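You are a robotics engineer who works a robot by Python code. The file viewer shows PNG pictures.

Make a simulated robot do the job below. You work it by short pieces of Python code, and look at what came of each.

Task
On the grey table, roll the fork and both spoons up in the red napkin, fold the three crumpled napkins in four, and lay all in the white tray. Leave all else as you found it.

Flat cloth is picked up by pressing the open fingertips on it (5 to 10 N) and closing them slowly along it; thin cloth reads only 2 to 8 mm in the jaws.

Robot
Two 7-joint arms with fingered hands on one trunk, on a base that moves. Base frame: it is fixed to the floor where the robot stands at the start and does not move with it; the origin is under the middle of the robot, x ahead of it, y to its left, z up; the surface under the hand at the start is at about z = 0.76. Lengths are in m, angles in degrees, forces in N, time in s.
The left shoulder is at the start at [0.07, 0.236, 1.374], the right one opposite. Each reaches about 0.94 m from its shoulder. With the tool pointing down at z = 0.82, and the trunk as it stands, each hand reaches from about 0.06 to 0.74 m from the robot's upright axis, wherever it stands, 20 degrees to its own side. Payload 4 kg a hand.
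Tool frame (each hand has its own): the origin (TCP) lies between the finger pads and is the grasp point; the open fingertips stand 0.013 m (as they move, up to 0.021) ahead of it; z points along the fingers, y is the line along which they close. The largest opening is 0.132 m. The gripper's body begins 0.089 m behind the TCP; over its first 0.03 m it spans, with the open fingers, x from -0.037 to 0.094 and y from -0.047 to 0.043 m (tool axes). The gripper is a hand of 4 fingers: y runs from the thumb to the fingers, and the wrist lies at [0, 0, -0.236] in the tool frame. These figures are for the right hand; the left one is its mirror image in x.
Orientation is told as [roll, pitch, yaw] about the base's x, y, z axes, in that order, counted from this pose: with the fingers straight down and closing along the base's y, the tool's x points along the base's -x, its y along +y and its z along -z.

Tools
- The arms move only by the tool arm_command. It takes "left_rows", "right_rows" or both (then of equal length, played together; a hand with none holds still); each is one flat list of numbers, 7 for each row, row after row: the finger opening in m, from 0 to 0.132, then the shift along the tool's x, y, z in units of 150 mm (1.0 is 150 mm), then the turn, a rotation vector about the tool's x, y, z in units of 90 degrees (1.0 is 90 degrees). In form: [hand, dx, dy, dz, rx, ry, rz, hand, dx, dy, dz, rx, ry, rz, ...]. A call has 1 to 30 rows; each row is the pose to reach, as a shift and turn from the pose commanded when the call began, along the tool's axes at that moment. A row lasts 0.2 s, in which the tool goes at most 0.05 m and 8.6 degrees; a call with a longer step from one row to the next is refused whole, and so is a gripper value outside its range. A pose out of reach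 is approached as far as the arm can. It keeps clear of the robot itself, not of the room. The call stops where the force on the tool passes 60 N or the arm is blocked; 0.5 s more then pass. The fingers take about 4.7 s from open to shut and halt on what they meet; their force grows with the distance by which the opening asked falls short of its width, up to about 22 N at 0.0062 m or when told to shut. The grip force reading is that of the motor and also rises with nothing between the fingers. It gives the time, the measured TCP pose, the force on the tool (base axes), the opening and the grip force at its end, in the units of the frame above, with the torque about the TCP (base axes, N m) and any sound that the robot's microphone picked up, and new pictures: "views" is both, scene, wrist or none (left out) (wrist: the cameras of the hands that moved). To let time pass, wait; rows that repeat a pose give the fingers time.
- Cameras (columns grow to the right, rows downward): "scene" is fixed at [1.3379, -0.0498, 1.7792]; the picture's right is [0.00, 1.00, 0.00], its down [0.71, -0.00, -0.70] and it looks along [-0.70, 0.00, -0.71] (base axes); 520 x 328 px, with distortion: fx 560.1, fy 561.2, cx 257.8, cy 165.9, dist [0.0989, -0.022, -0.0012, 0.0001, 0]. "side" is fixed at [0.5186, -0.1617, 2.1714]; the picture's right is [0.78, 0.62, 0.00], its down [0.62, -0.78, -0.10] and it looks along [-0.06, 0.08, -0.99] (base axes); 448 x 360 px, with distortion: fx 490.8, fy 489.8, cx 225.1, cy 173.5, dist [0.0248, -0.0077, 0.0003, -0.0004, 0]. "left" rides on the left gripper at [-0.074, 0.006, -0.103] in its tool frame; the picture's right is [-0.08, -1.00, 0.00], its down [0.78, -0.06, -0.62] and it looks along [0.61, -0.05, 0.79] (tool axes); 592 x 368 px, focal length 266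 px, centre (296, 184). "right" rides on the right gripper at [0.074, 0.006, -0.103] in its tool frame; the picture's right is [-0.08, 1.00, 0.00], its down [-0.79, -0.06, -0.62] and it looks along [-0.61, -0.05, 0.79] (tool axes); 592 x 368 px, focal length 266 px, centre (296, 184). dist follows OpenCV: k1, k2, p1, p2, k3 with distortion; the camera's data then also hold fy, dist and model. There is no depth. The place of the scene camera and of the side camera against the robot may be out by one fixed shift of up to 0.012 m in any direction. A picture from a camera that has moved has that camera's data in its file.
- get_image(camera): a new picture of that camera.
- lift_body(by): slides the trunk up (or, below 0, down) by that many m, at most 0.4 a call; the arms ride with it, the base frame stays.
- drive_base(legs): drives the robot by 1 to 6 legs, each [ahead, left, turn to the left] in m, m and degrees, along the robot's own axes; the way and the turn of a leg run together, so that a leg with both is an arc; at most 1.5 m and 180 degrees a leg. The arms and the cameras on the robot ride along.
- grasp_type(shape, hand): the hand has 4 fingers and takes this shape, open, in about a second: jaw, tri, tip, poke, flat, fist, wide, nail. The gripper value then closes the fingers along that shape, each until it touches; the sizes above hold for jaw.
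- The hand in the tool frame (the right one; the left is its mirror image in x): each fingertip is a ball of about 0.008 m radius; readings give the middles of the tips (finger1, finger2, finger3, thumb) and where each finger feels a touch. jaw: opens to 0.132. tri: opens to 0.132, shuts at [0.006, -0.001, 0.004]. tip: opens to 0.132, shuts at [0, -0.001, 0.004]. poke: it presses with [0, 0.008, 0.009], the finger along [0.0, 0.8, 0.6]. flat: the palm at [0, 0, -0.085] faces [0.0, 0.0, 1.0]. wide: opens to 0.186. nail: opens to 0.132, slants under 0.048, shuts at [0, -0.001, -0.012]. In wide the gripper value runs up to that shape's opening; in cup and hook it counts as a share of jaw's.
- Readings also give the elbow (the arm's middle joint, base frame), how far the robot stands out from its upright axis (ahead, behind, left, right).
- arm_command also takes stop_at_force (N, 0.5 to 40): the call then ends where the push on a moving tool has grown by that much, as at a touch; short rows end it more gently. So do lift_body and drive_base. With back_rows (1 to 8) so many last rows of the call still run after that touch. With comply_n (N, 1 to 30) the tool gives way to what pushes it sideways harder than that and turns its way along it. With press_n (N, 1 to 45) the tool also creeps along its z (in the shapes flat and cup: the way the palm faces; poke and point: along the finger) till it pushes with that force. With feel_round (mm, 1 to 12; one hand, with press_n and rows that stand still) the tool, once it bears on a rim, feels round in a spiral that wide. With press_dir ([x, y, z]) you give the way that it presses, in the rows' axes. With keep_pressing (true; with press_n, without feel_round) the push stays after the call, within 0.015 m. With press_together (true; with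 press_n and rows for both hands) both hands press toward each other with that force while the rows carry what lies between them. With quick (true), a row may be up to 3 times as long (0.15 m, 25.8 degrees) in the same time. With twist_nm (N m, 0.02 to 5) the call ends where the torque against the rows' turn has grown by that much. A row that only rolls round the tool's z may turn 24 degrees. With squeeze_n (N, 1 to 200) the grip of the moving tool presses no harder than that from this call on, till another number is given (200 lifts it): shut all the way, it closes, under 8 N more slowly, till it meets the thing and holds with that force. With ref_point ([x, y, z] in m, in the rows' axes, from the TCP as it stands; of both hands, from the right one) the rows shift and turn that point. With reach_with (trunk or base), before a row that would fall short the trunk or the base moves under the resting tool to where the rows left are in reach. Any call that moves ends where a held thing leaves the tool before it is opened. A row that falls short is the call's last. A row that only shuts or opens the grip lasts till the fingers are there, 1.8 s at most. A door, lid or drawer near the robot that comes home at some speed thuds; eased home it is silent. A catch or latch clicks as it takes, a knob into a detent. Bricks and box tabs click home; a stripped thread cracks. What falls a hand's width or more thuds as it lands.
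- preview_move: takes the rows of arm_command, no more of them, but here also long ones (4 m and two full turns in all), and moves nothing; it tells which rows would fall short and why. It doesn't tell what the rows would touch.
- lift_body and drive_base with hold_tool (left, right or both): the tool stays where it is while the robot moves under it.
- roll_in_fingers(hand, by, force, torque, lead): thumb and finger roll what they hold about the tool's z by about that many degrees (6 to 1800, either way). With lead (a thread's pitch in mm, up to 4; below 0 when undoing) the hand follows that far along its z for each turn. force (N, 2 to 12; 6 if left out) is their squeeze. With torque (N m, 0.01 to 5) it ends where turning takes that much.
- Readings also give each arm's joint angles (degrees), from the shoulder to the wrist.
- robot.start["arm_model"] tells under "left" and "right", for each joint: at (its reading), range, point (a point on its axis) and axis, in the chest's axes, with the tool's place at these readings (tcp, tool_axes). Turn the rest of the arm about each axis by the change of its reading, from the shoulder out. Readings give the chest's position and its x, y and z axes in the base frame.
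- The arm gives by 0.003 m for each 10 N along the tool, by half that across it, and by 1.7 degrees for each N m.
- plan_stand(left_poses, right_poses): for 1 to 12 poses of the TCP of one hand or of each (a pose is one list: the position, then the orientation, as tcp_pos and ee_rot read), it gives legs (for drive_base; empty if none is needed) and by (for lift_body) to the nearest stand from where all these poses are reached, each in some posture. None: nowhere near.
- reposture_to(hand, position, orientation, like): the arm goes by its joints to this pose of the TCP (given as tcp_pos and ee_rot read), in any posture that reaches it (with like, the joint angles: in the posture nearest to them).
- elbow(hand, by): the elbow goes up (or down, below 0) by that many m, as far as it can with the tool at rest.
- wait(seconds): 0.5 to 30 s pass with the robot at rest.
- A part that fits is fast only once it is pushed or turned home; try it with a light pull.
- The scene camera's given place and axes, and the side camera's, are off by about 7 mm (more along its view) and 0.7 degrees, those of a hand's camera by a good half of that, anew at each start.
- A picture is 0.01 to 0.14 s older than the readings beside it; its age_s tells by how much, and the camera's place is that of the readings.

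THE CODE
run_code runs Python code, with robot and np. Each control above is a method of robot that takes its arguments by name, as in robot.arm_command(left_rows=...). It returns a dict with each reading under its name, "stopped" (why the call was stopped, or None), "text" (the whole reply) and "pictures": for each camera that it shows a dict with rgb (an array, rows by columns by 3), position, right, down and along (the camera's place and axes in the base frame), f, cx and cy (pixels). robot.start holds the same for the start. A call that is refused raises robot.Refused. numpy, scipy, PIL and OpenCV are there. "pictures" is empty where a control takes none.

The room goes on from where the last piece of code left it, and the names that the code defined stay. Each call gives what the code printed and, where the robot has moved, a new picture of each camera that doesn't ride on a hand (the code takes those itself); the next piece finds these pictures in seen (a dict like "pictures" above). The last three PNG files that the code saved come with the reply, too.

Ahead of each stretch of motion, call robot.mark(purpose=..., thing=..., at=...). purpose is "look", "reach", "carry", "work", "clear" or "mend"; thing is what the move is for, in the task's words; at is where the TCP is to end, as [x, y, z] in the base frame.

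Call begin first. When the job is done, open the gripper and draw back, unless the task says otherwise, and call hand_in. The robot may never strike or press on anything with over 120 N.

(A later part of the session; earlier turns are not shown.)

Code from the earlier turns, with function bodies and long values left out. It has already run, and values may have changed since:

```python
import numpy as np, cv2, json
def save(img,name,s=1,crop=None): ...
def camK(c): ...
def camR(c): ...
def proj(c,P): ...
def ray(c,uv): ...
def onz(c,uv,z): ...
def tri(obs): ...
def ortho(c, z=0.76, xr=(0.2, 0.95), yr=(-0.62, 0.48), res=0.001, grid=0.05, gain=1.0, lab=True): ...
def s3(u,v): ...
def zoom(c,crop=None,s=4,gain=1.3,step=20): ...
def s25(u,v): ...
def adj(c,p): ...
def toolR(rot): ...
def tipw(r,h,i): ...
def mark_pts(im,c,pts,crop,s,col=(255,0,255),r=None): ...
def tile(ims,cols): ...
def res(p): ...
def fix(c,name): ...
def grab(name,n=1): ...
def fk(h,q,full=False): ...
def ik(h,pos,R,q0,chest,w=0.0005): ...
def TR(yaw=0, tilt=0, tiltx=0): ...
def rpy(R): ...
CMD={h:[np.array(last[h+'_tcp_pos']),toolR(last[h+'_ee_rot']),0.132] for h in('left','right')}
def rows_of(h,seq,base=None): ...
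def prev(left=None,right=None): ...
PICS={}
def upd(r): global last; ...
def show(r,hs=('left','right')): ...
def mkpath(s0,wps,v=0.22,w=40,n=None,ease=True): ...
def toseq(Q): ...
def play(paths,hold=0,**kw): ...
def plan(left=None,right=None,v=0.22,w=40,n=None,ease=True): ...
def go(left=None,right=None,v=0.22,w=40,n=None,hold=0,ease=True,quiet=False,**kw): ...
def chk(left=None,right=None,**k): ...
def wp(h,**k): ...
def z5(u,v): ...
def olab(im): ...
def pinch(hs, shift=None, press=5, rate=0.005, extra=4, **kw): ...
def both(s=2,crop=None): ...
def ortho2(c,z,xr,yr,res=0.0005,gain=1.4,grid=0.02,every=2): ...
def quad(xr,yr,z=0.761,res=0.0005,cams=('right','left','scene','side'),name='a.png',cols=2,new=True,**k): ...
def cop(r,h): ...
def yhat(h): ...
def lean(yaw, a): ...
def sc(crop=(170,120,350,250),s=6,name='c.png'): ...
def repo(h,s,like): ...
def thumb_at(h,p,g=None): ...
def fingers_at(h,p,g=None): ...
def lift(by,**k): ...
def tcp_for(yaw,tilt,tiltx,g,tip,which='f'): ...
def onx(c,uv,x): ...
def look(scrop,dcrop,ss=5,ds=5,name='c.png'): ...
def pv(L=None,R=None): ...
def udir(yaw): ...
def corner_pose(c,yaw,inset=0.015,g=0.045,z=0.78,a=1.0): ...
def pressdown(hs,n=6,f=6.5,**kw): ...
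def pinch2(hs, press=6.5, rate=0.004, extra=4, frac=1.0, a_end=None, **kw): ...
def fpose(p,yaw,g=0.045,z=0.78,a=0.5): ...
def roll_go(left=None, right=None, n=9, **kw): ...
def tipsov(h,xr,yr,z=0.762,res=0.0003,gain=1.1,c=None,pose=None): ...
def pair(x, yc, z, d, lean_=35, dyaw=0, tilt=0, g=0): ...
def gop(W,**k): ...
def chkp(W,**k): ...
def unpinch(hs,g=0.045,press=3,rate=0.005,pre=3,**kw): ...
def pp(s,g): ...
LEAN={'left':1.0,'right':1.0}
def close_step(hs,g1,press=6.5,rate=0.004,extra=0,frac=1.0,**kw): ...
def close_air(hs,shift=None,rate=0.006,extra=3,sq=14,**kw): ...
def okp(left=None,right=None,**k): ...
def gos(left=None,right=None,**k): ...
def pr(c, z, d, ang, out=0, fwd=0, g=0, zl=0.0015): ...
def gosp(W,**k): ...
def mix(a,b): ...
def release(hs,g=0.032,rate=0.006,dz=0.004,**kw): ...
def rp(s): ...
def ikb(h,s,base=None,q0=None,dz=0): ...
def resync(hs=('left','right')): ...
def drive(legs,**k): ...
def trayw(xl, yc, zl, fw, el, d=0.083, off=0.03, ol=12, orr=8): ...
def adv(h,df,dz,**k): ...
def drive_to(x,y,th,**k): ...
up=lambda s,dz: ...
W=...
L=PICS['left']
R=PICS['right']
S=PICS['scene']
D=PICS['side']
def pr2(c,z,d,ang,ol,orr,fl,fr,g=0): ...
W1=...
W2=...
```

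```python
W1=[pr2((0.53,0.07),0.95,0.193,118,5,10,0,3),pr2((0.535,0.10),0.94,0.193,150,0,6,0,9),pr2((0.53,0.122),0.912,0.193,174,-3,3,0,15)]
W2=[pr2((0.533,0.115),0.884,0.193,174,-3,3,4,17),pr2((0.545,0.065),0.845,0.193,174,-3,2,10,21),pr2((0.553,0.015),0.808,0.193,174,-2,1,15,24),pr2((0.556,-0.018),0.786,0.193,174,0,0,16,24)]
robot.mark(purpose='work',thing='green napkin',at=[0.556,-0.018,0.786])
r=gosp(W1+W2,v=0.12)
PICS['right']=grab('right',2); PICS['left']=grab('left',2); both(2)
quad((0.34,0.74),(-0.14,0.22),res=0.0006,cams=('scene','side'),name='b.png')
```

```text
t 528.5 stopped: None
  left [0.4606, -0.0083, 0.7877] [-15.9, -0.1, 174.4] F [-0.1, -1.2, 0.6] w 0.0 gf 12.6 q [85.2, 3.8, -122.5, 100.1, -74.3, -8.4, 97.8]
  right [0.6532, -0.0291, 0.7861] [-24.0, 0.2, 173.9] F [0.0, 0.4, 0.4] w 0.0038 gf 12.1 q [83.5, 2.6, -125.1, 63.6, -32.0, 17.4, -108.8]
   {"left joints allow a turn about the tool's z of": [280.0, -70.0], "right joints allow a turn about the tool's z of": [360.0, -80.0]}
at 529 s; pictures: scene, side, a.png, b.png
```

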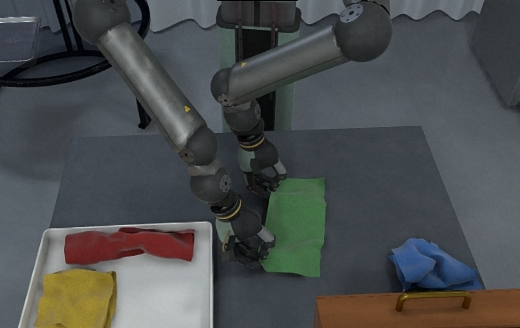

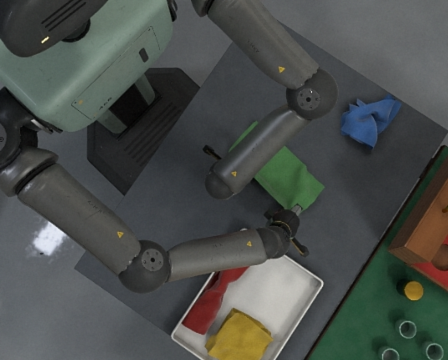

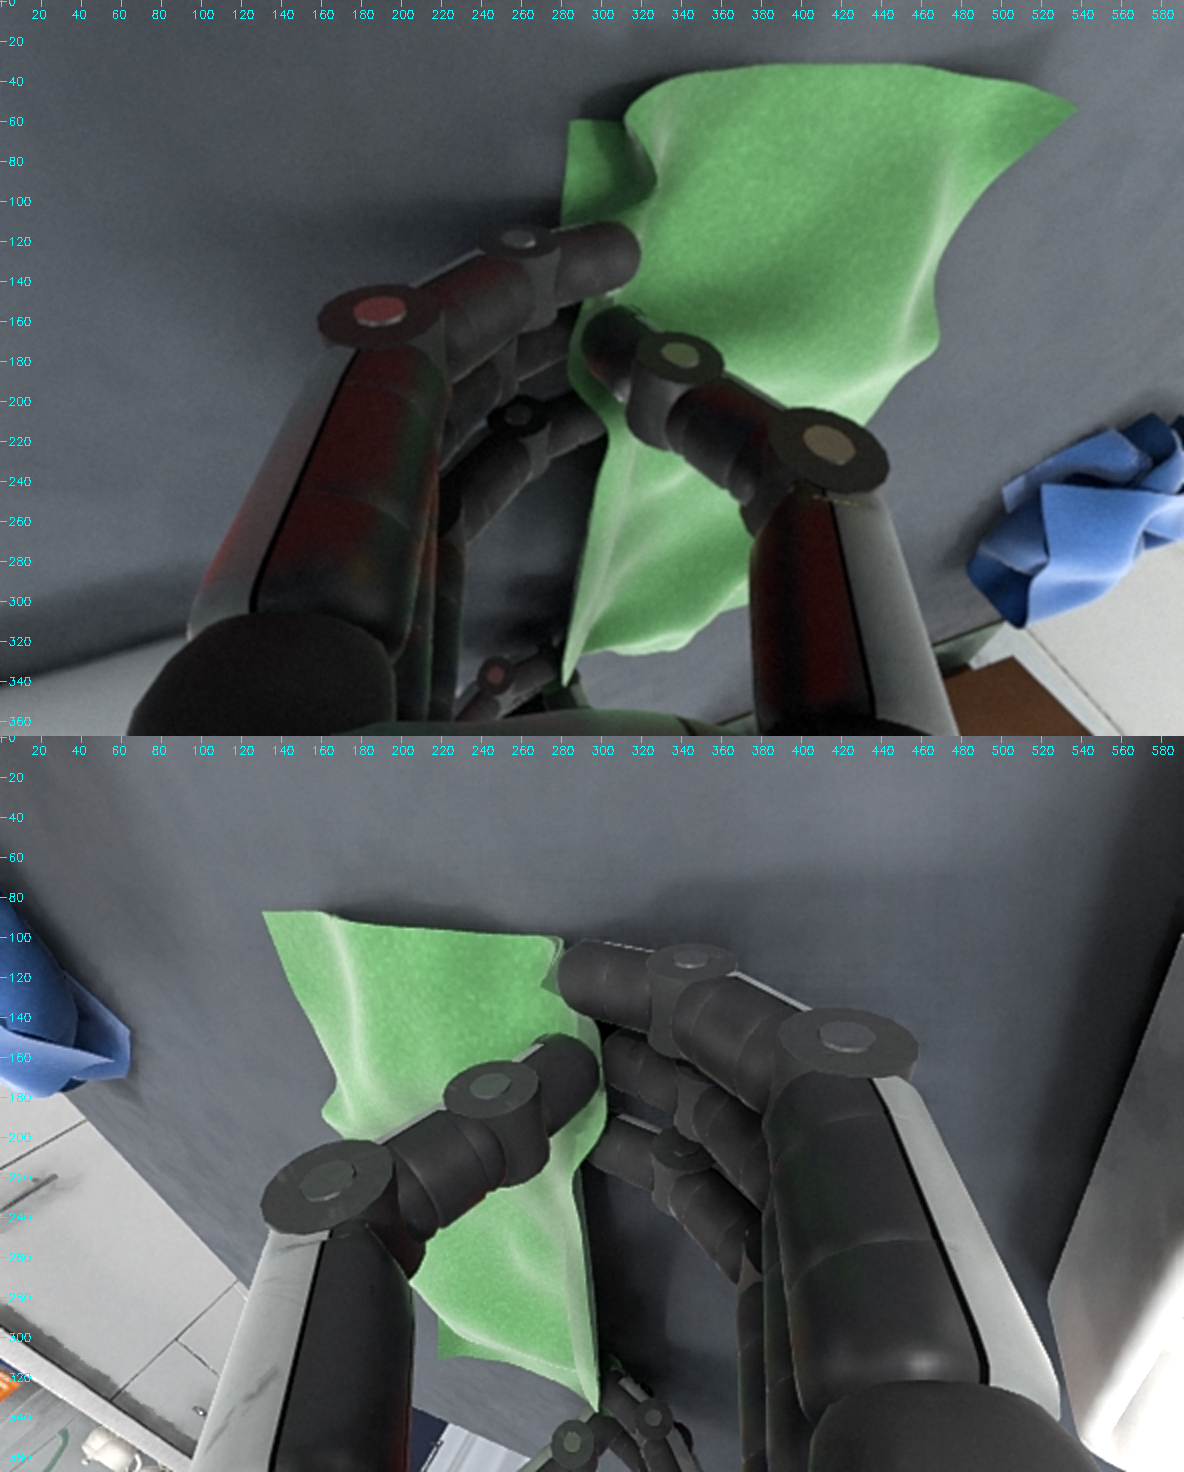

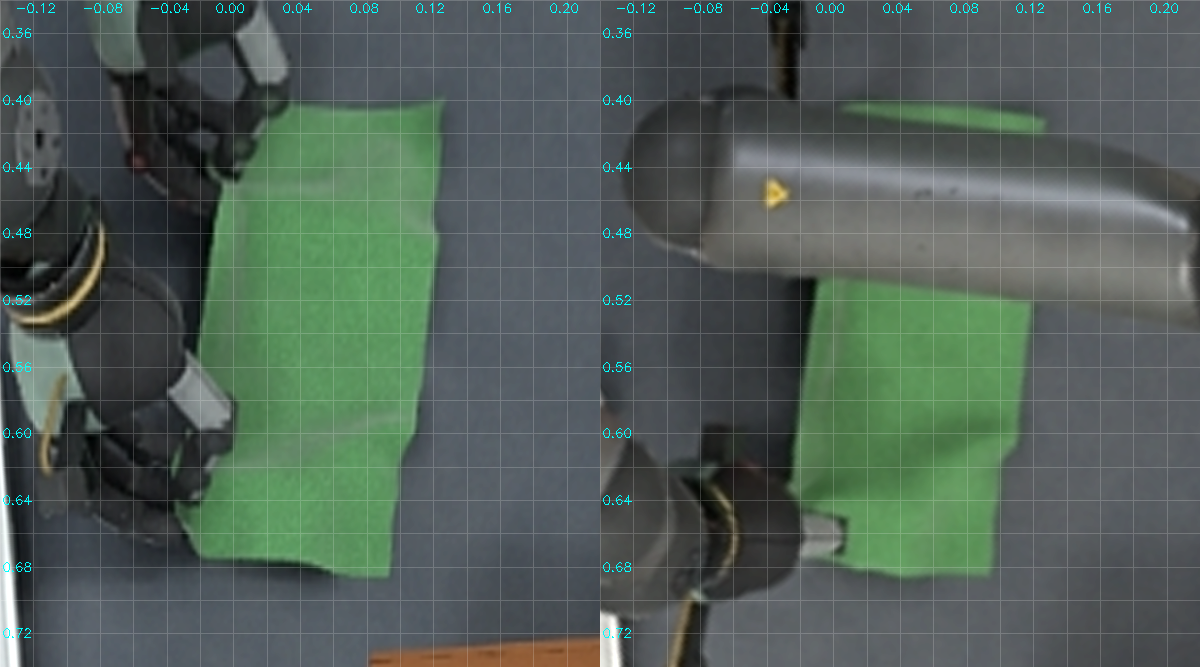

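```python
robot.mark(purpose='clear',thing='green napkin',at=[0.55,-0.05,0.83])
u=udir(174); c=np.array([0.556,-0.018])
W=[pr2(c+u*0.014,0.785,0.193,174,0,0,9,13,g=0.028),pr2(c+u*0.020,0.782,0.193,174,0,0,3,4,g=0.032)]
r=gosp(W,n=9)
W=[pr2(c+u*0.042,0.784,0.193,174,0,0,2,3,g=0.032),pr2(c+u*0.05,0.82,0.193,174,0,0,0,3,g=0.04),pr2((0.55,0.0),0.865,0.21,130,4,6,0,0,g=0.05),pr2((0.545,0.045),0.86,0.2,86,6,8,0,0,g=0.052)]
r=gosp(W,v=0.16)
quad((0.37,0.73),(-0.08,0.18),res=0.0005,name='a.png',cols=4) if False else quad((0.37,0.73),(-0.10,0.20),res=0.0005,name='a.png')
```

```text
t 530.7 stopped: None
  left [0.4569, -0.0277, 0.7827] [-3.0, 0.0, 173.6] F [-0.2, -0.9, 0.4] w 0.0314 gf 0.2 q [84.5, 13.1, -120.5, 106.2, -63.7, -13.8, 91.4]
  right [0.65, -0.0469, 0.7826] [-3.8, 0.0, 173.9] F [0.2, 0.7, 0.0] w 0.0312 gf 0.2 q [83.5, -11.4, -126.9, 49.7, -53.8, 18.1, -110.6]
   {"left joints allow a turn about the tool's z of": [270.0, -90.0], "right joints allow a turn about the tool's z of": [360.0, -80.0]}
t 534.3 stopped: None
  left [0.5519, 0.146, 0.8622] [-0.1, 5.9, 86.2] F [-0.7, -1.3, 0.5] w 0.0514 gf 0.0 q [98.5, 49.0, -123.4, 111.2, -57.5, -1.7, -28.5]
  right [0.5382, -0.0553, 0.8601] [0.2, -8.1, 86.0] F [0.1, 0.7, 0.0] w 0.0507 gf 0.0 q [82.2, 10.9, -100.7, 91.4, -70.0, -6.2, -12.7]
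   {"left joints allow a turn about the tool's z of": [150.0, -200.0], "right joints allow a turn about the tool's z of": [190.0, -180.0]}
at 534 s; pictures: scene, side, a.png
```

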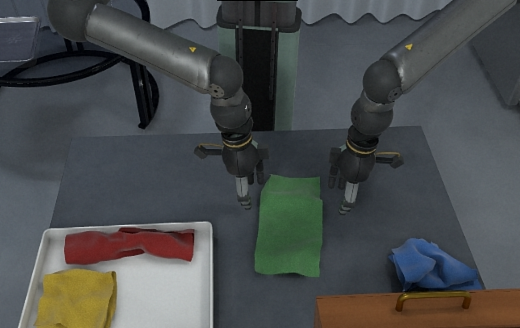

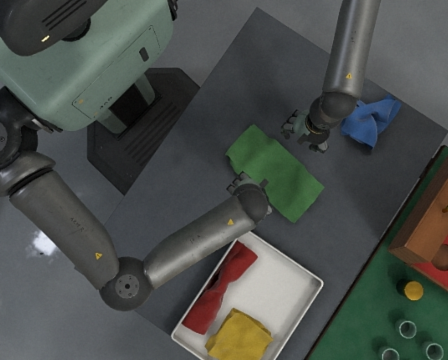

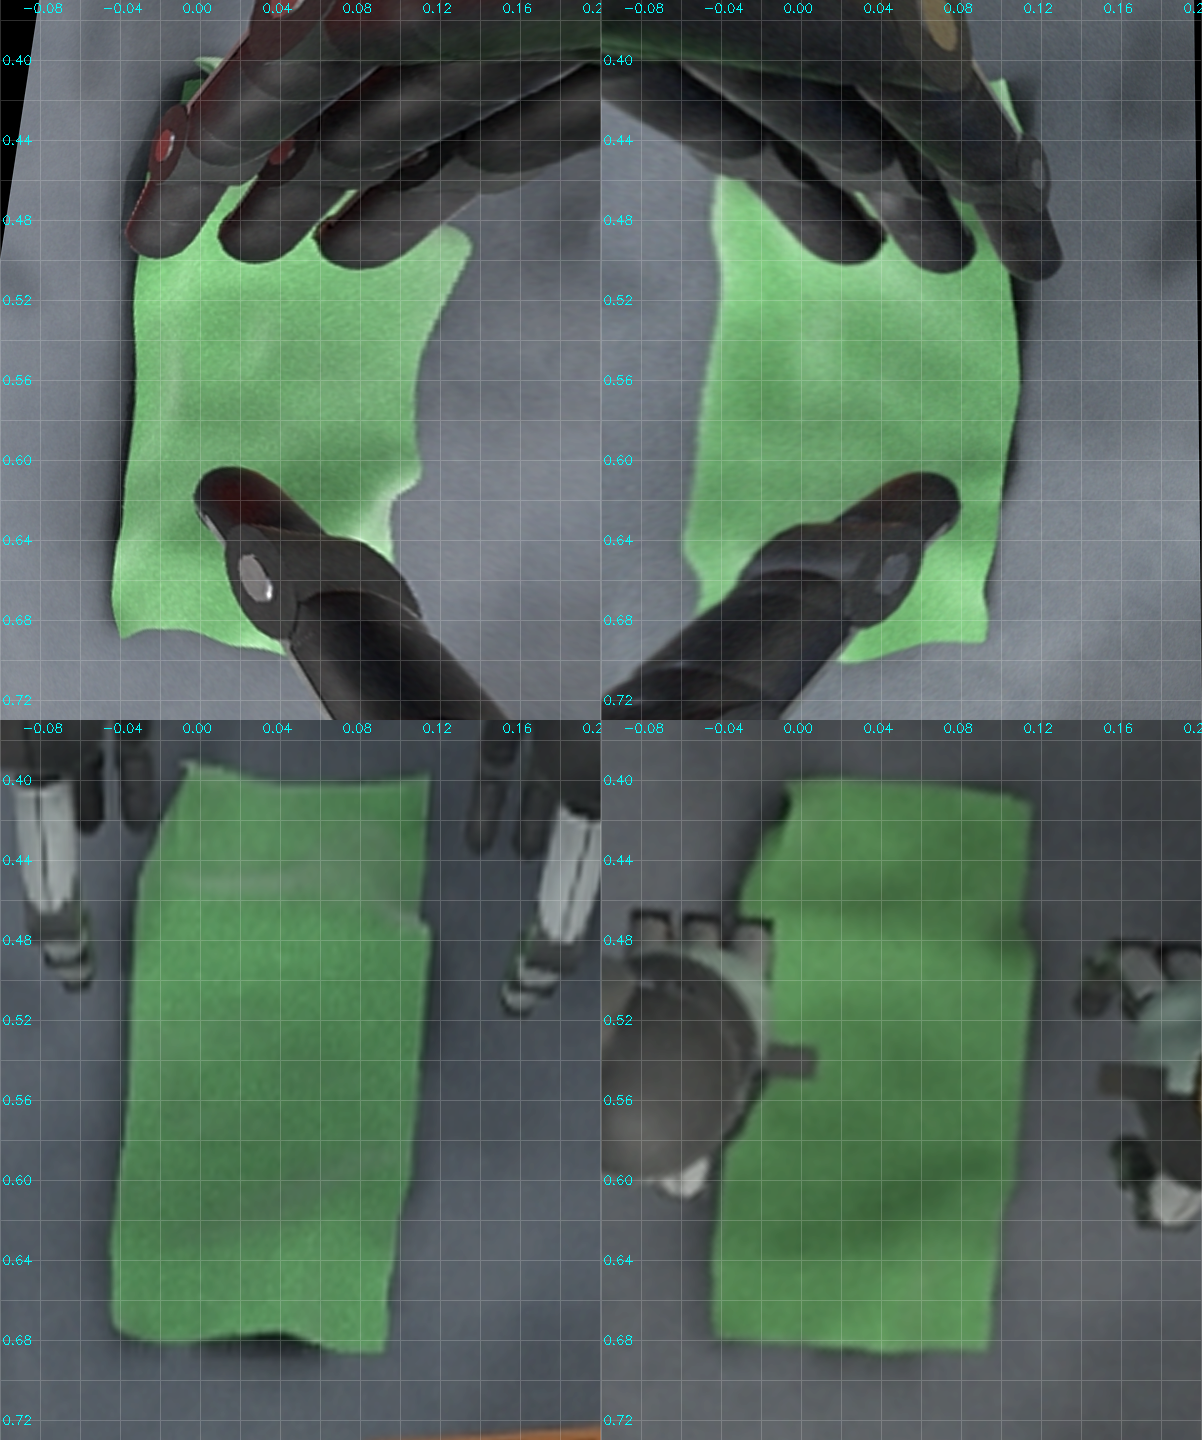

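```python
w=pr((0.50,0.175),0.81,0.0,86,38,0,g=0.085)[0]
robot.mark(purpose='look',thing='green napkin',at=[float(v) for v in w[:3]])
r=gos([w],None,v=0.15)
PICS['left']=grab('left',4); save(zoom(PICS['left'],(100,40,520,260),4,1.5),'a.png'); print(PICS['left']['position'])
```

```text
t 536.2 stopped: None
  left [0.5004, 0.1744, 0.8117] [-0.2, 38.1, 85.7] F [-0.7, -1.9, 0.8] w 0.0822 gf 0.1 q [81.6, 71.0, -122.6, 105.0, -30.3, 19.8, -56.5]
   {"left joints allow a turn about the tool's z of": [120.0, -230.0]}
[0.5034 0.2963 0.8473]
at 536 s; pictures: scene, side, a.png
```

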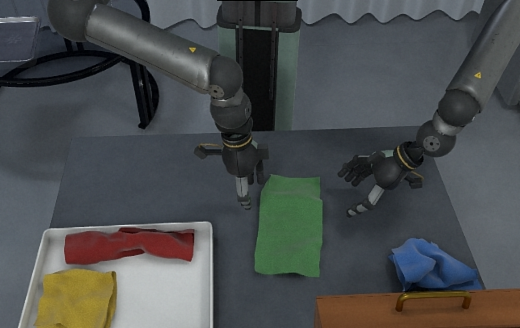

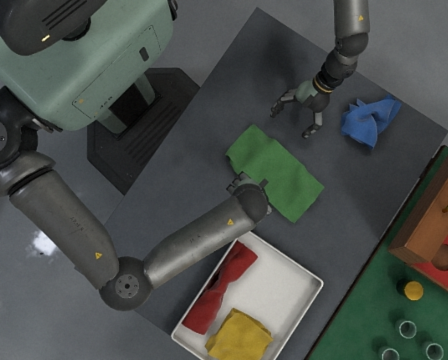

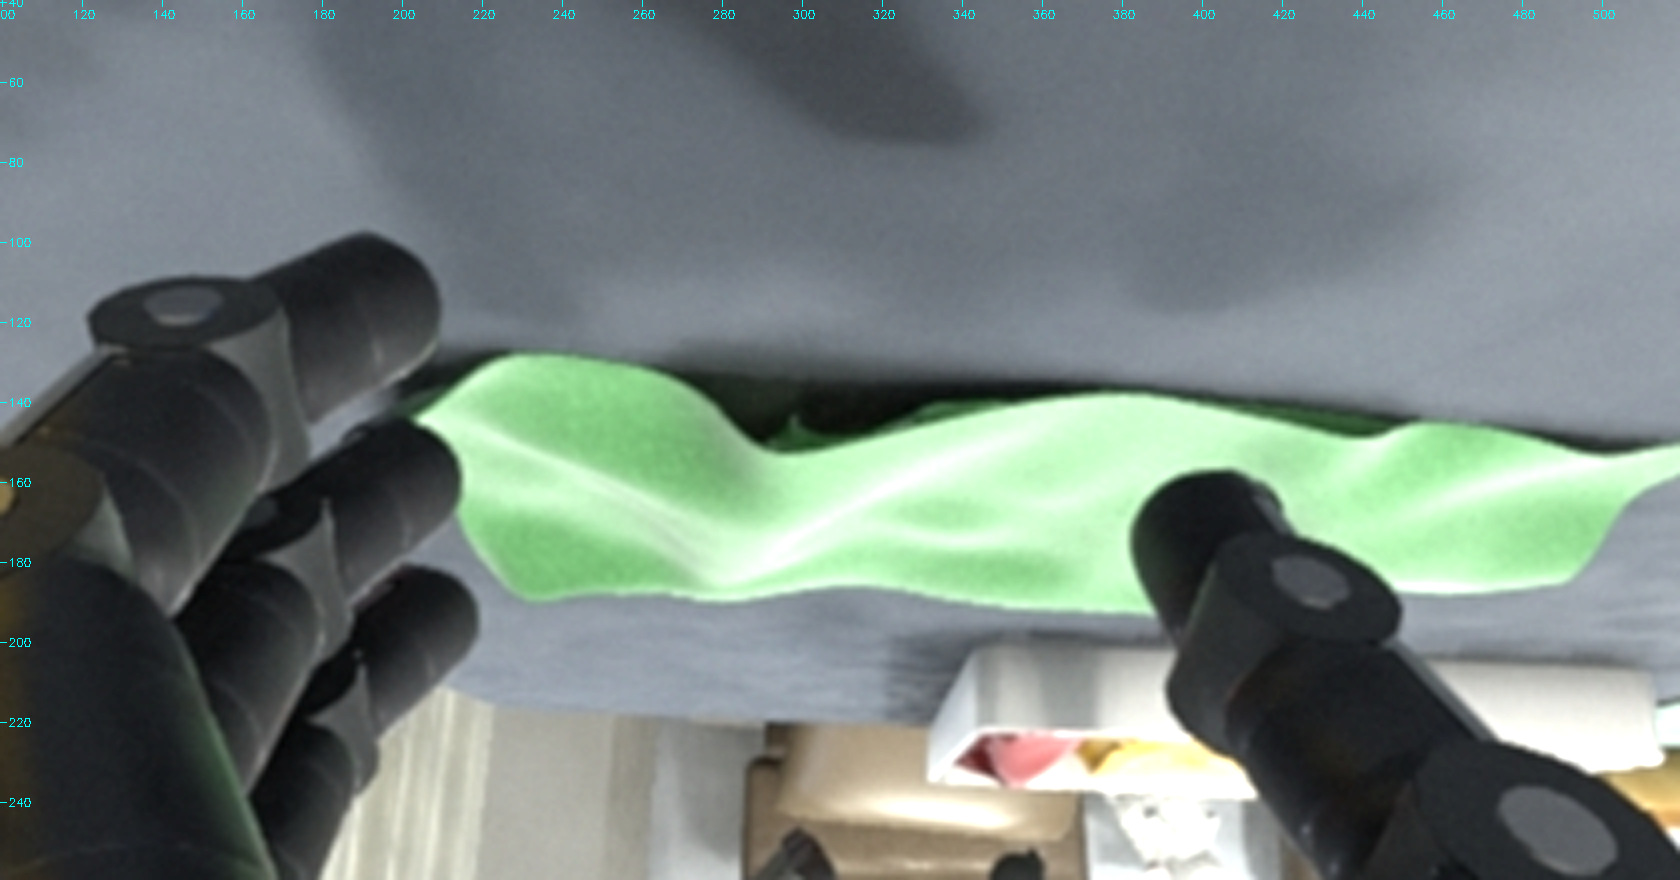

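```python
L=PICS['left']=grab('left',10)
im=L['rgb'][115:175,180:400].astype(float)/255
im=(np.clip(im*1.6,0,1)**0.55*255).astype(np.uint8)[::-1]
save(cv2.resize(im,None,fx=8,fy=8,interpolation=cv2.INTER_CUBIC),'a.png')
for px in [(198,141),(298,143),(300,150),(335,140),(350,140),(420,140),(450,144),(205,143),(295,153),(380,137)]:
    print(px,[onz(L,px,z)[0].round(3).tolist() for z in (0.761,0.77,0.78)])
```

```text
(198, 141) [[0.413, 0.085, 0.761], [0.422, 0.107, 0.77], [0.433, 0.132, 0.78]]
(298, 143) [[0.498, 0.089, 0.761], [0.499, 0.111, 0.77], [0.499, 0.135, 0.78]]
(300, 150) [[0.5, 0.073, 0.761], [0.5, 0.097, 0.77], [0.501, 0.122, 0.78]]
(335, 140) [[0.528, 0.098, 0.761], [0.525, 0.119, 0.77], [0.522, 0.142, 0.78]]
(350, 140) [[0.54, 0.099, 0.761], [0.536, 0.12, 0.77], [0.532, 0.143, 0.78]]
(420, 140) [[0.592, 0.104, 0.761], [0.583, 0.124, 0.77], [0.573, 0.146, 0.78]]
(450, 144) [[0.618, 0.099, 0.761], [0.606, 0.119, 0.77], [0.593, 0.142, 0.78]]
(205, 143) [[0.417, 0.081, 0.761], [0.426, 0.104, 0.77], [0.436, 0.129, 0.78]]
(295, 153) [[0.495, 0.065, 0.761], [0.496, 0.089, 0.77], [0.497, 0.116, 0.78]]
(380, 137) [[0.561, 0.107, 0.761], [0.555, 0.127, 0.77], [0.548, 0.149, 0.78]]
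at 536 s; pictures: a.png
```

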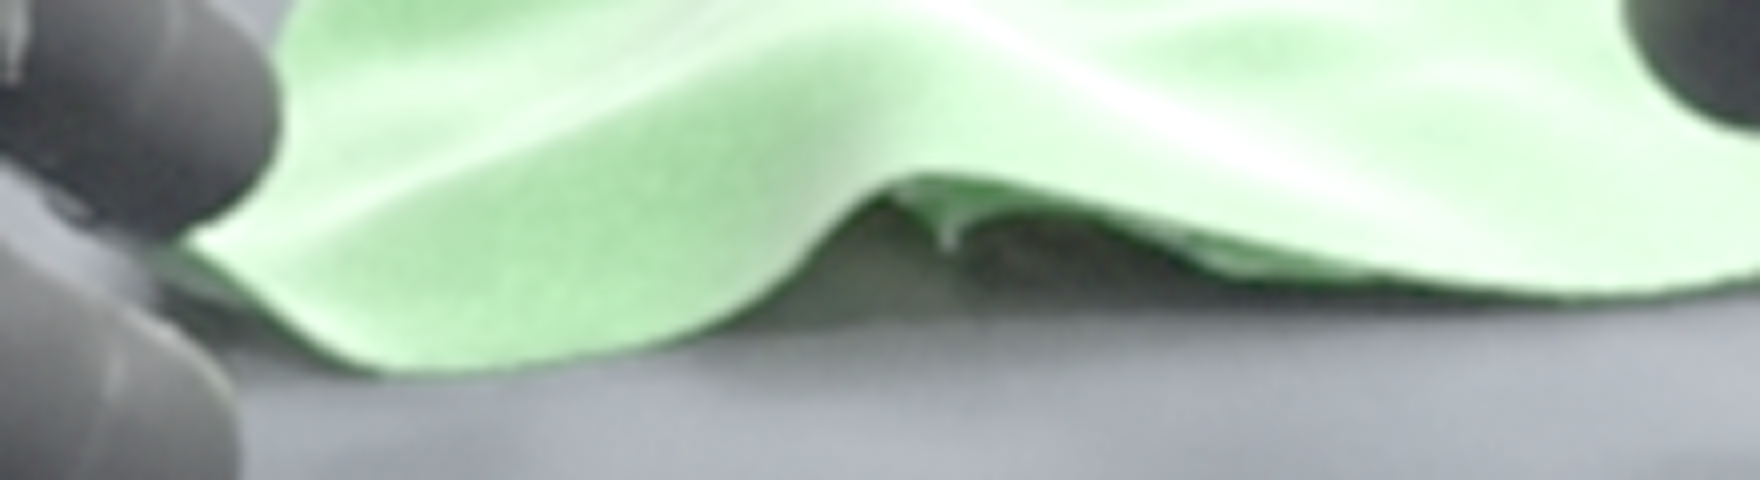

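```python
LA=L
w=pr((0.395,0.125),0.803,0.0,135,42,0,g=0.085)[0]; print(w,ikb('left',w))
robot.mark(purpose='look',thing='green napkin',at=[float(v) for v in w[:3]])
r=gos([wp('left',x=0.45,y=0.165,z=0.815,yaw=-250,tilt=-12),w],None,v=0.15)
L=PICS['left']=grab('left',10); print(L['position'])
im=L['rgb'][60:230,170:450].astype(float)/255
im=(np.clip(im*1.3,0,1)**0.6*255).astype(np.uint8)
save(zoom(im,None,6,1.0,20)[::-1],'a.png')
```

```text
[np.float64(0.395), np.float64(0.125), 0.8045, np.float64(-233.3823050430034), np.float64(-28.23875609296497), np.float64(-32.4841657139688), 0.085] (array([  54.,   77., -131.,  133.,   26.,  -27.,  -45.]), np.float64(0.0001), np.float64(0.0), array([0.26, 0.51, 1.21]))
t 538.4 stopped: None
  left [0.3955, 0.1256, 0.8044] [0.0, 41.9, 135.1] F [-0.6, -1.8, 0.4] w 0.0822 gf 0.1 q [44.9, 78.5, -121.2, 133.5, 24.1, -26.9, -45.8]
   {"left joints allow a turn about the tool's z of": [120.0, -210.0]}
[0.3035 0.209  0.8317]
at 538 s; pictures: scene, side, a.png
```

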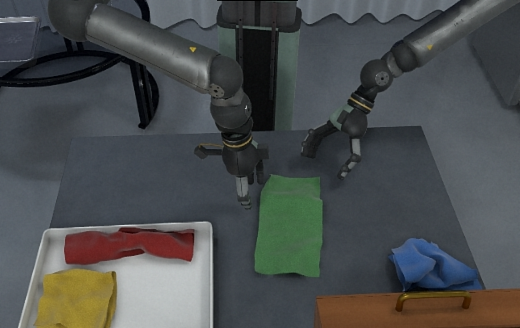

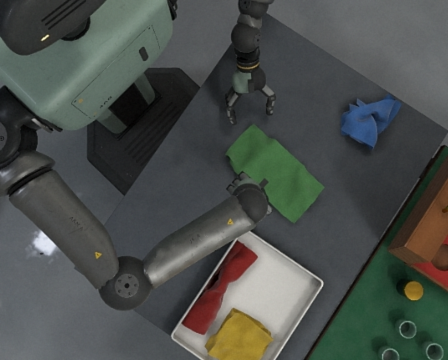

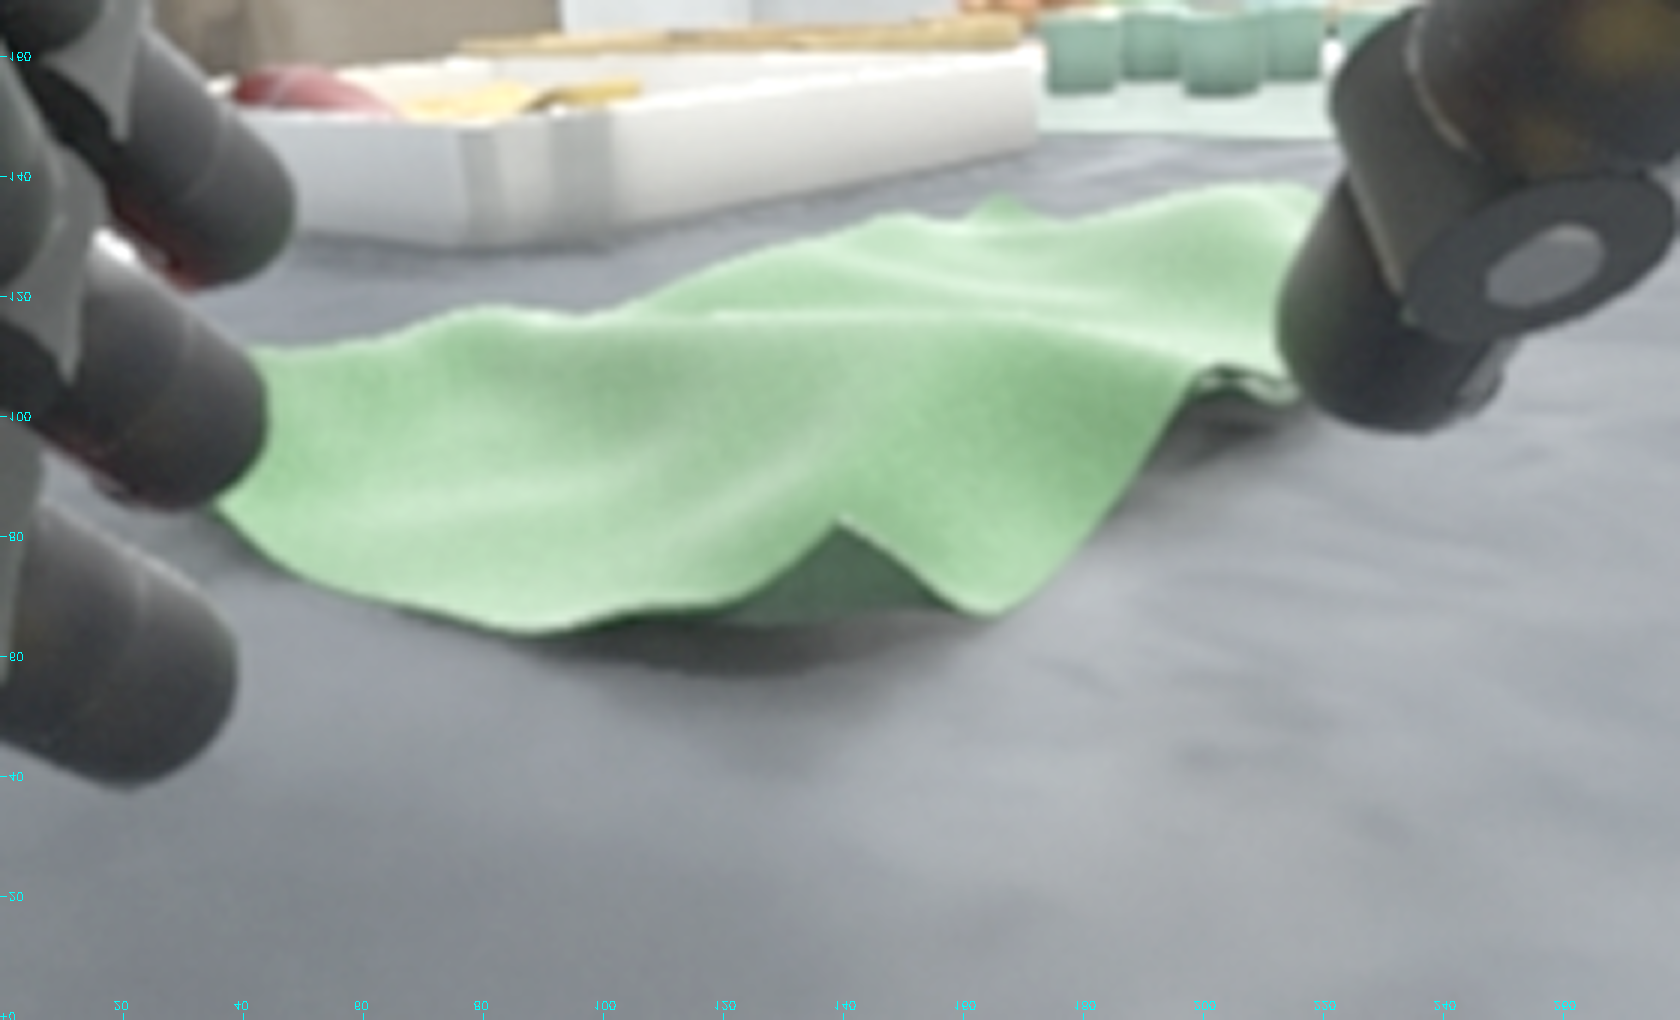

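```python
R=PICS['right']=grab('right',6); PICS['scene']=grab('scene',6); PICS['side']=grab('side',6); S=PICS['scene'];D=PICS['side']
save(tile([zoom(R,(400,20,592,200),5,1.3,10),zoom(S,(245,160,305,215),14,1.8,5)],2),'a.png')
save(zoom(D,(210,120,275,185),12,1.8,5),'b.png')
```

```text
at 538 s; pictures: a.png, b.png
```

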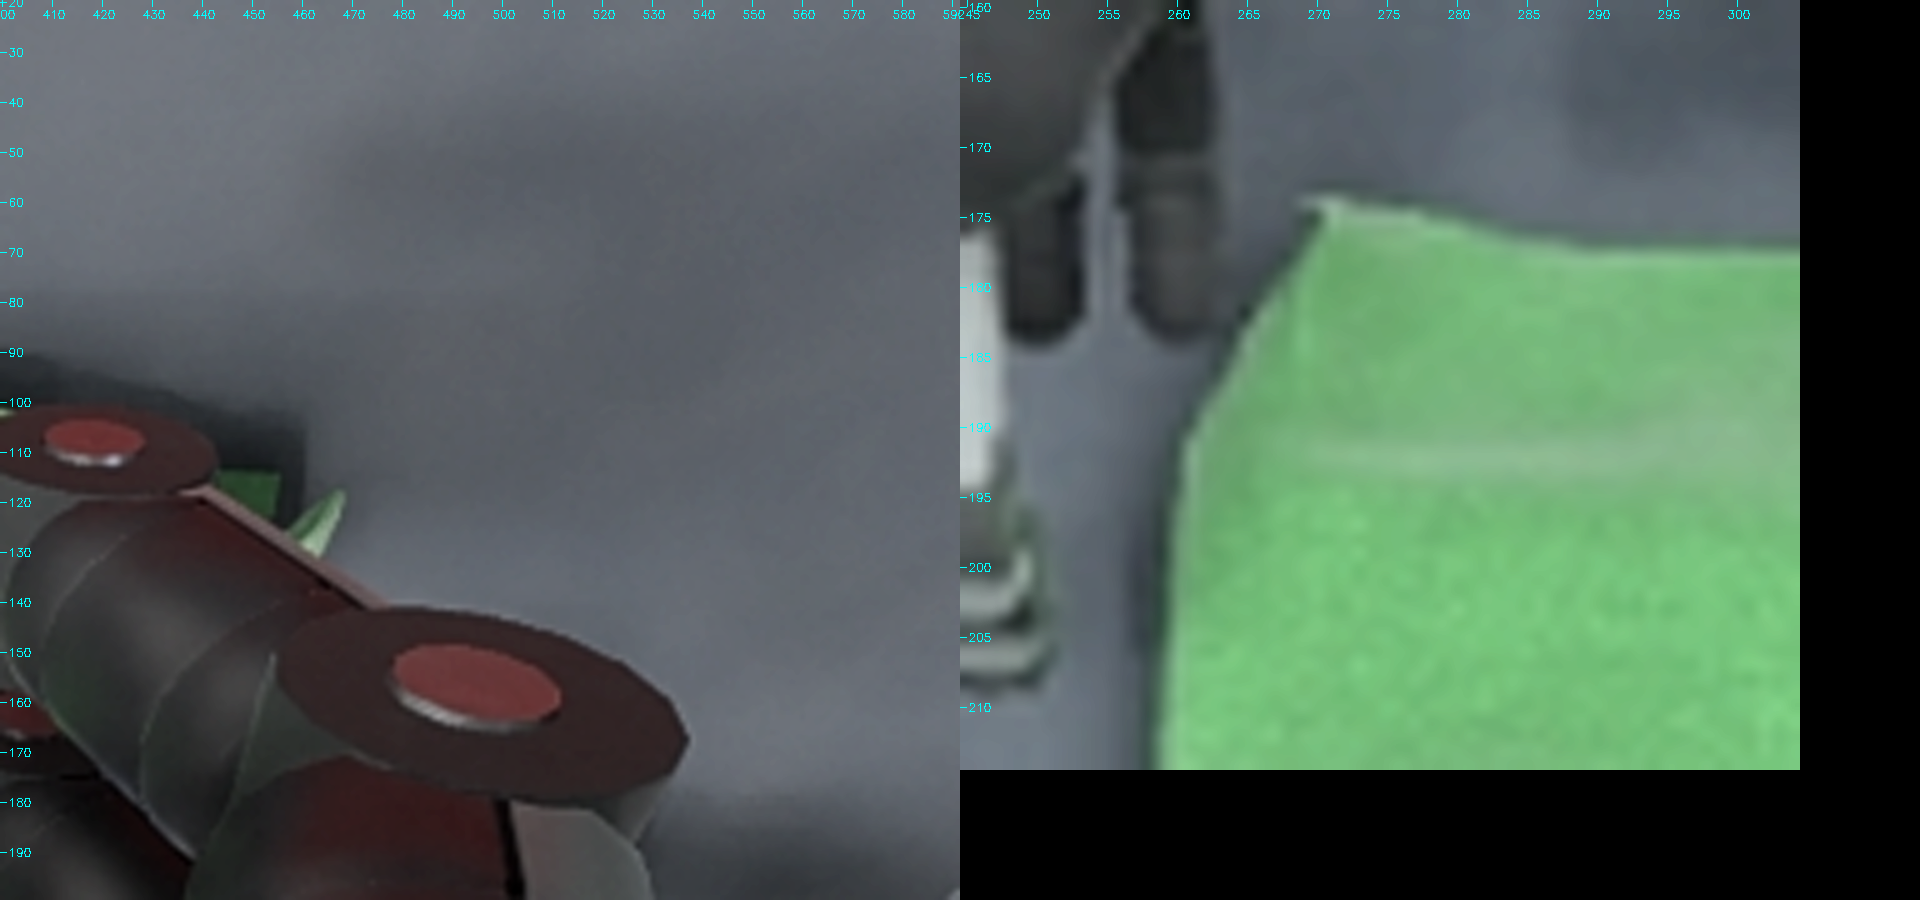

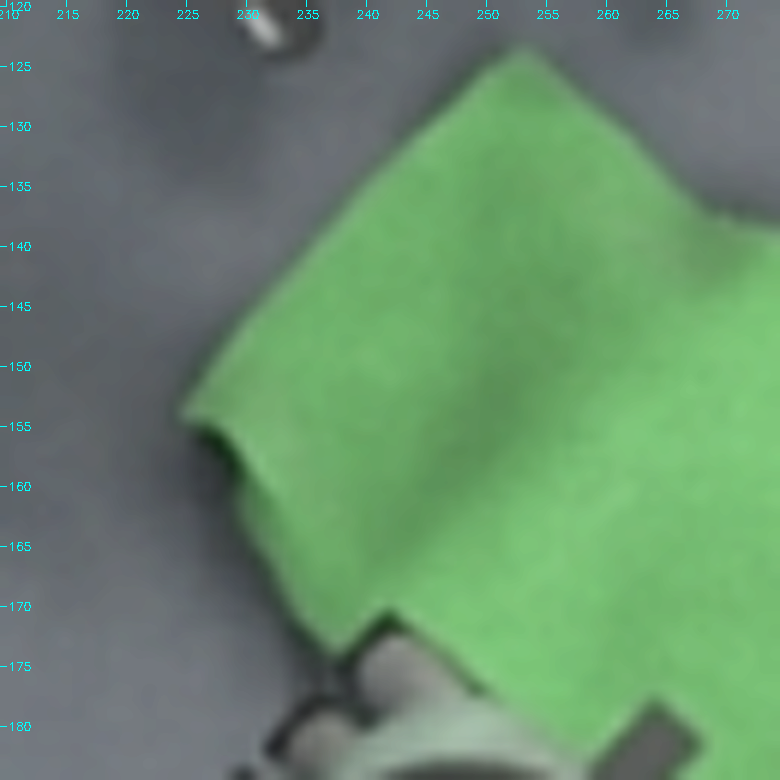

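```python
print(tri([(R,(468,117)),(S,(269.5,174)),(D,(225,154))]), onz(R,(455,114),0.763))
s=fpose((0.425,-0.032),-180,g=0.036,z=0.812,a=0.5)
rr=wp('right',x=0.57,y=-0.13,z=0.89,yaw=100,tiltx=14)
robot.mark(purpose='mend',thing='green napkin',at=[float(v) for v in s[:3]])
r=gos([wp('left',x=0.405,y=0.08,z=0.835,yaw=-215,tilt=-14,tiltx=-18,g=0.065),s+np.array([0,0.01,0.01,-4,0,-2,0.005]),s],[wp('right',x=0.555,y=-0.10,z=0.88,yaw=94,tiltx=12),rr,rr],v=0.16)
L=PICS['left']=grab('left',4)
s0=s.copy(); s0[2]=0.78
save(tile([tipsov('left',(0.36,0.54),(-0.08,0.1),pose=s0,z=0.772,res=0.00025),zoom(L,(150,20,450,260),3,1.3)],2),'a.png')
```

```text
(array([ 0.40284955, -0.00851959,  0.76998382]), [0.002322412479897274, 0.0020032953221015572, 0.0008810991239811367]) [[ 0.41234665 -0.00938797  0.763     ]]
t 541.7 stopped: None
  left [0.4247, -0.0074, 0.8123] [0.5, -0.3, 179.8] F [-0.6, -1.4, 0.6] w 0.0358 gf 0.0 q [79.5, 23.3, -110.7, 117.5, -71.4, -19.9, 98.4]
  right [0.5702, -0.1304, 0.8903] [-3.3, -13.7, 100.3] F [0.0, 1.0, 0.0] w 0.0507 gf 0.1 q [85.6, 25.1, -100.1, 95.7, -65.3, 0.0, -36.1]
   {"left joints allow a turn about the tool's z of": [280.0, -70.0], "right joints allow a turn about the tool's z of": [210.0, -150.0]}
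at 542 s; pictures: scene, side, a.png
```

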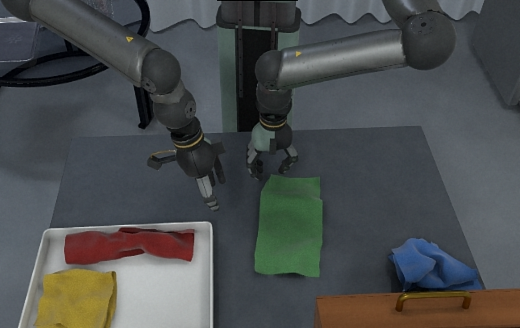

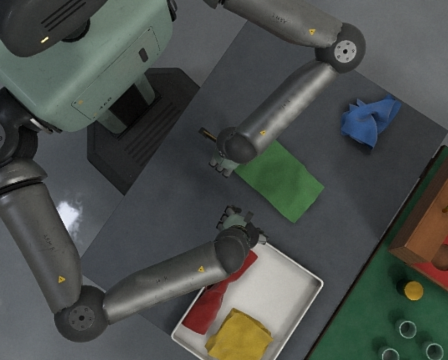

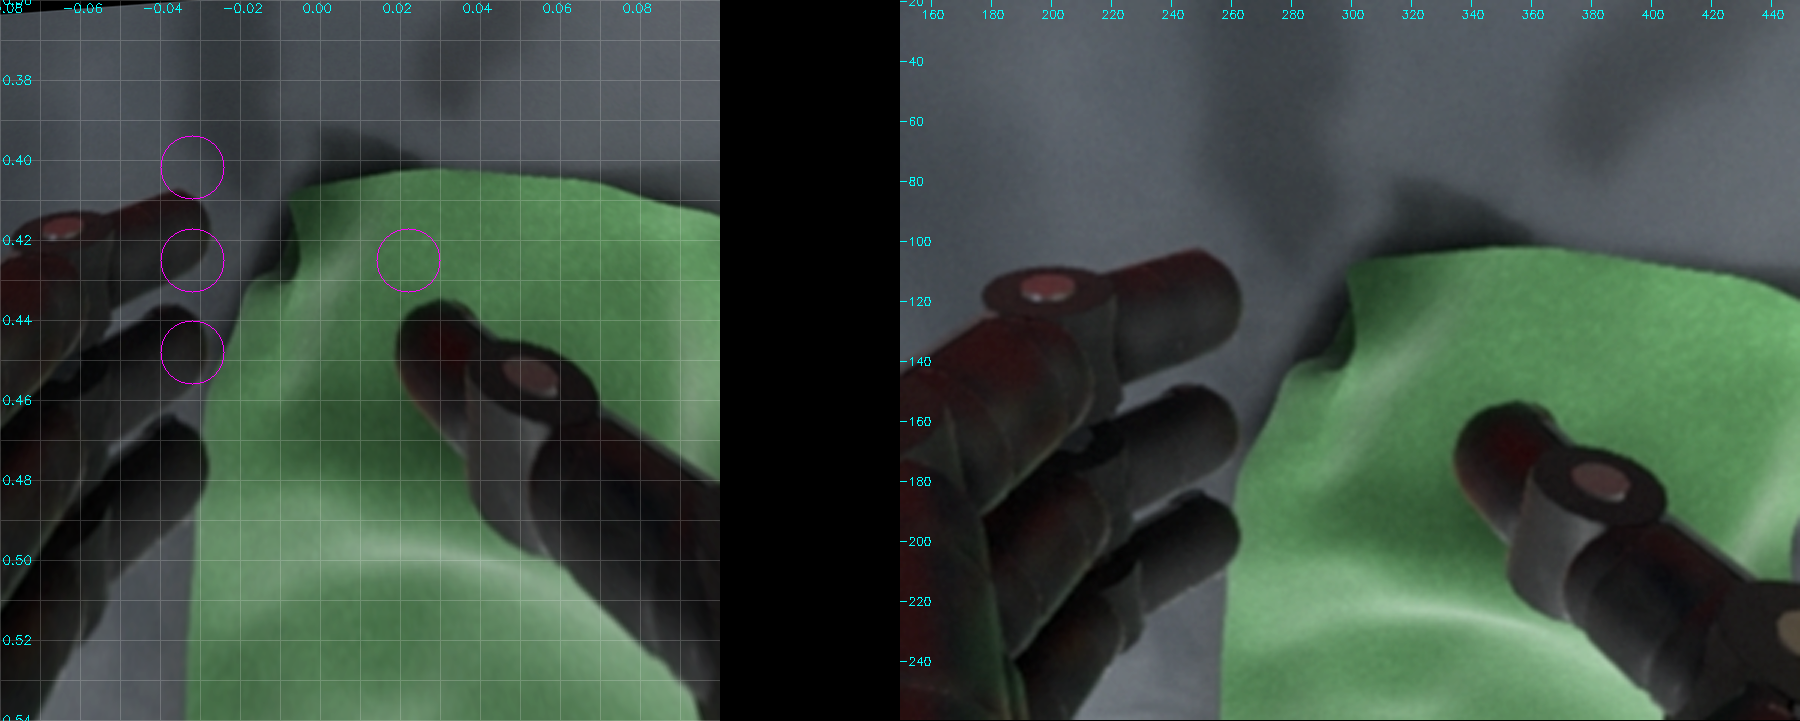

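```python
s=fpose((0.421,-0.024),-183,g=0.035,z=0.781,a=0.3)
r=gos([s],None,v=0.1)
r=pressdown(['left'],4,6)
LEAN['left']=0.6
r=close_step(['left'],0.0,press=6,extra=4)
LEAN['left']=1.0
PICS['left']=grab('left',4); PICS['right']=grab('right',3); save(zoom(PICS['left'],(180,40,460,300),4,1.5),'a.png')
```

```text
t 542.9 stopped: None
  left [0.4229, 0.0018, 0.7808] [0.4, 0.2, 177.2] F [-0.6, -1.3, 0.7] w 0.036 gf 0.1 q [76.3, 24.2, -113.1, 114.9, -68.1, -23.7, 91.9]
   {"left joints allow a turn about the tool's z of": [270.0, -80.0]}
t 544.0 stopped: None
  left [0.4227, 0.0016, 0.7751] [-0.1, 0.1, 177.2] F [-0.5, -0.9, 6.0] w 0.0362 gf 0.0 q [75.7, 23.5, -113.4, 113.8, -68.1, -23.9, 91.7]
   {'left_mean force': [-0.46, -1.08, 1.31], 'left_touch': [None, [0.0006, 0.0249, 0.0138], None, None], 'right_mean force': [0.1, 0.8, -0.07], "left joints allow a turn about the tool's z of": [270.0, -80.0]}
left z 0.7741 w 0.0069 gf 12.0 F [-1.  -3.2  6.4] Fy_tool 3.2 cop [ 0.02  -0.022] touch [False, True, False, False] tipz [0.003, 0.0057, 0.0034, 0.0003]
None []
at 547 s; pictures: scene, side, a.png
```

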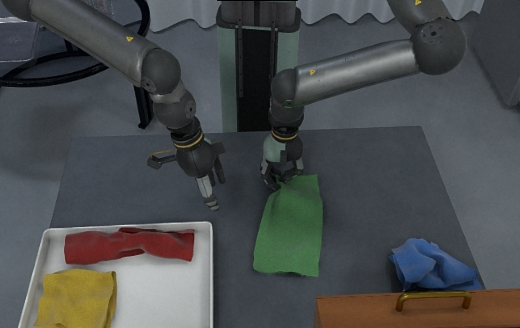

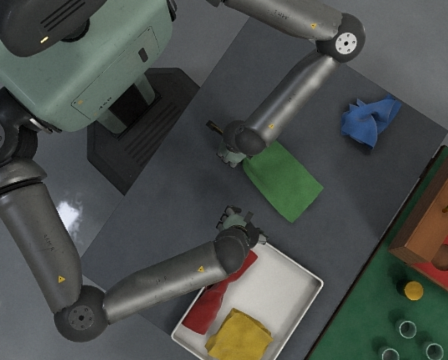

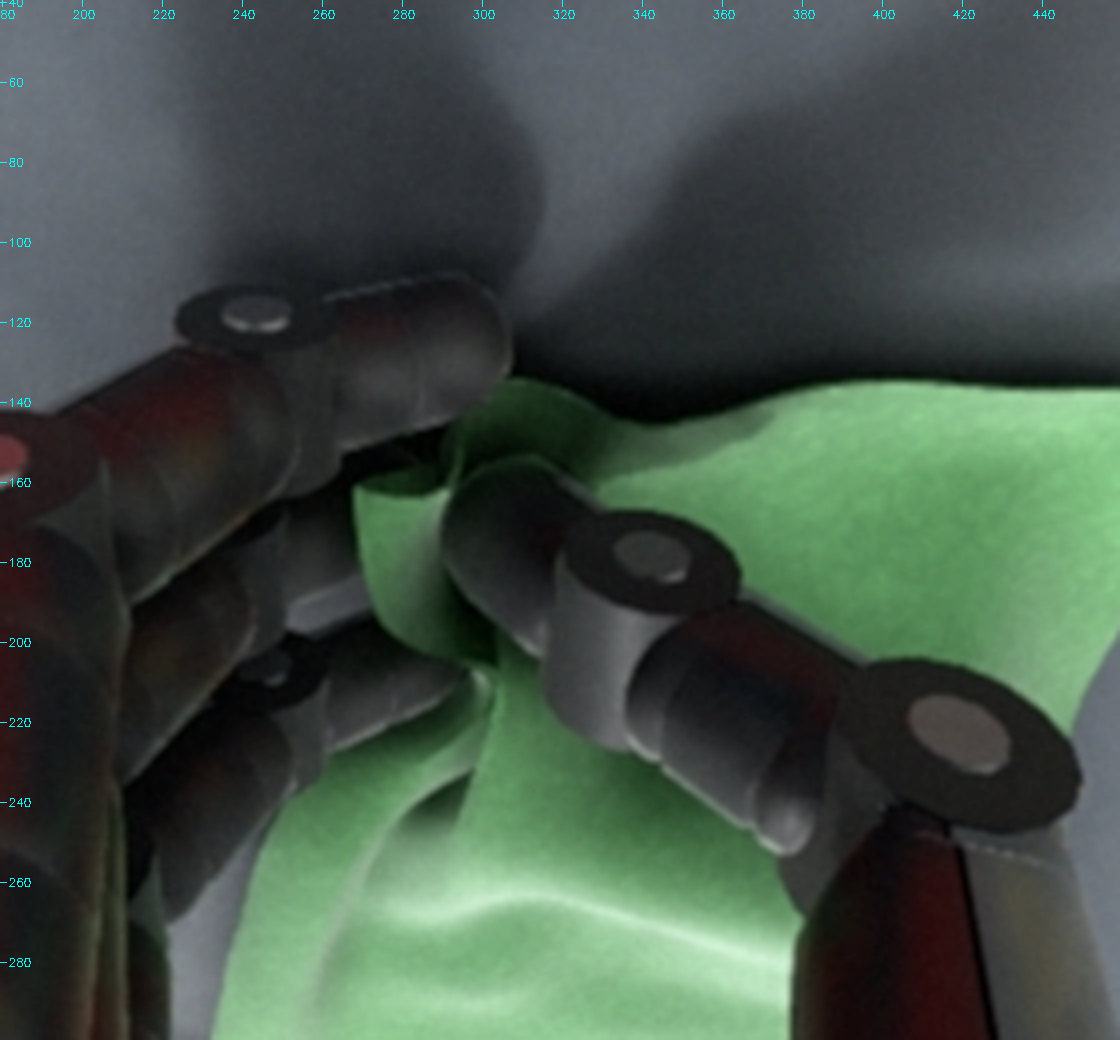

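```python
robot.mark(purpose='mend',thing='green napkin',at=[0.475,0.02,0.935])
r=gos([wp('left',dz=0.04,dx=0.004),wp('left',x=0.445,y=0.025,z=0.875,tilt=-3),wp('left',x=0.48,y=0.035,z=0.938,tilt=-5,yaw=-190)],None,v=0.16)
PICS['right']=grab('right',3); PICS['left']=grab('left',3); both(2)
look((220,130,380,290),(220,110,350,240),5,5)
```

```text
t 549.3 stopped: None
  left [0.4805, 0.0361, 0.936] [-0.3, 4.7, 169.8] F [-0.7, -1.2, 0.5] w 0.0 gf 12.0 q [104.4, 31.0, -114.7, 128.5, -69.4, -5.6, 90.6]
   {"left joints allow a turn about the tool's z of": [270.0, -80.0]}
at 551 s; pictures: scene, side, a.png, c.png
```

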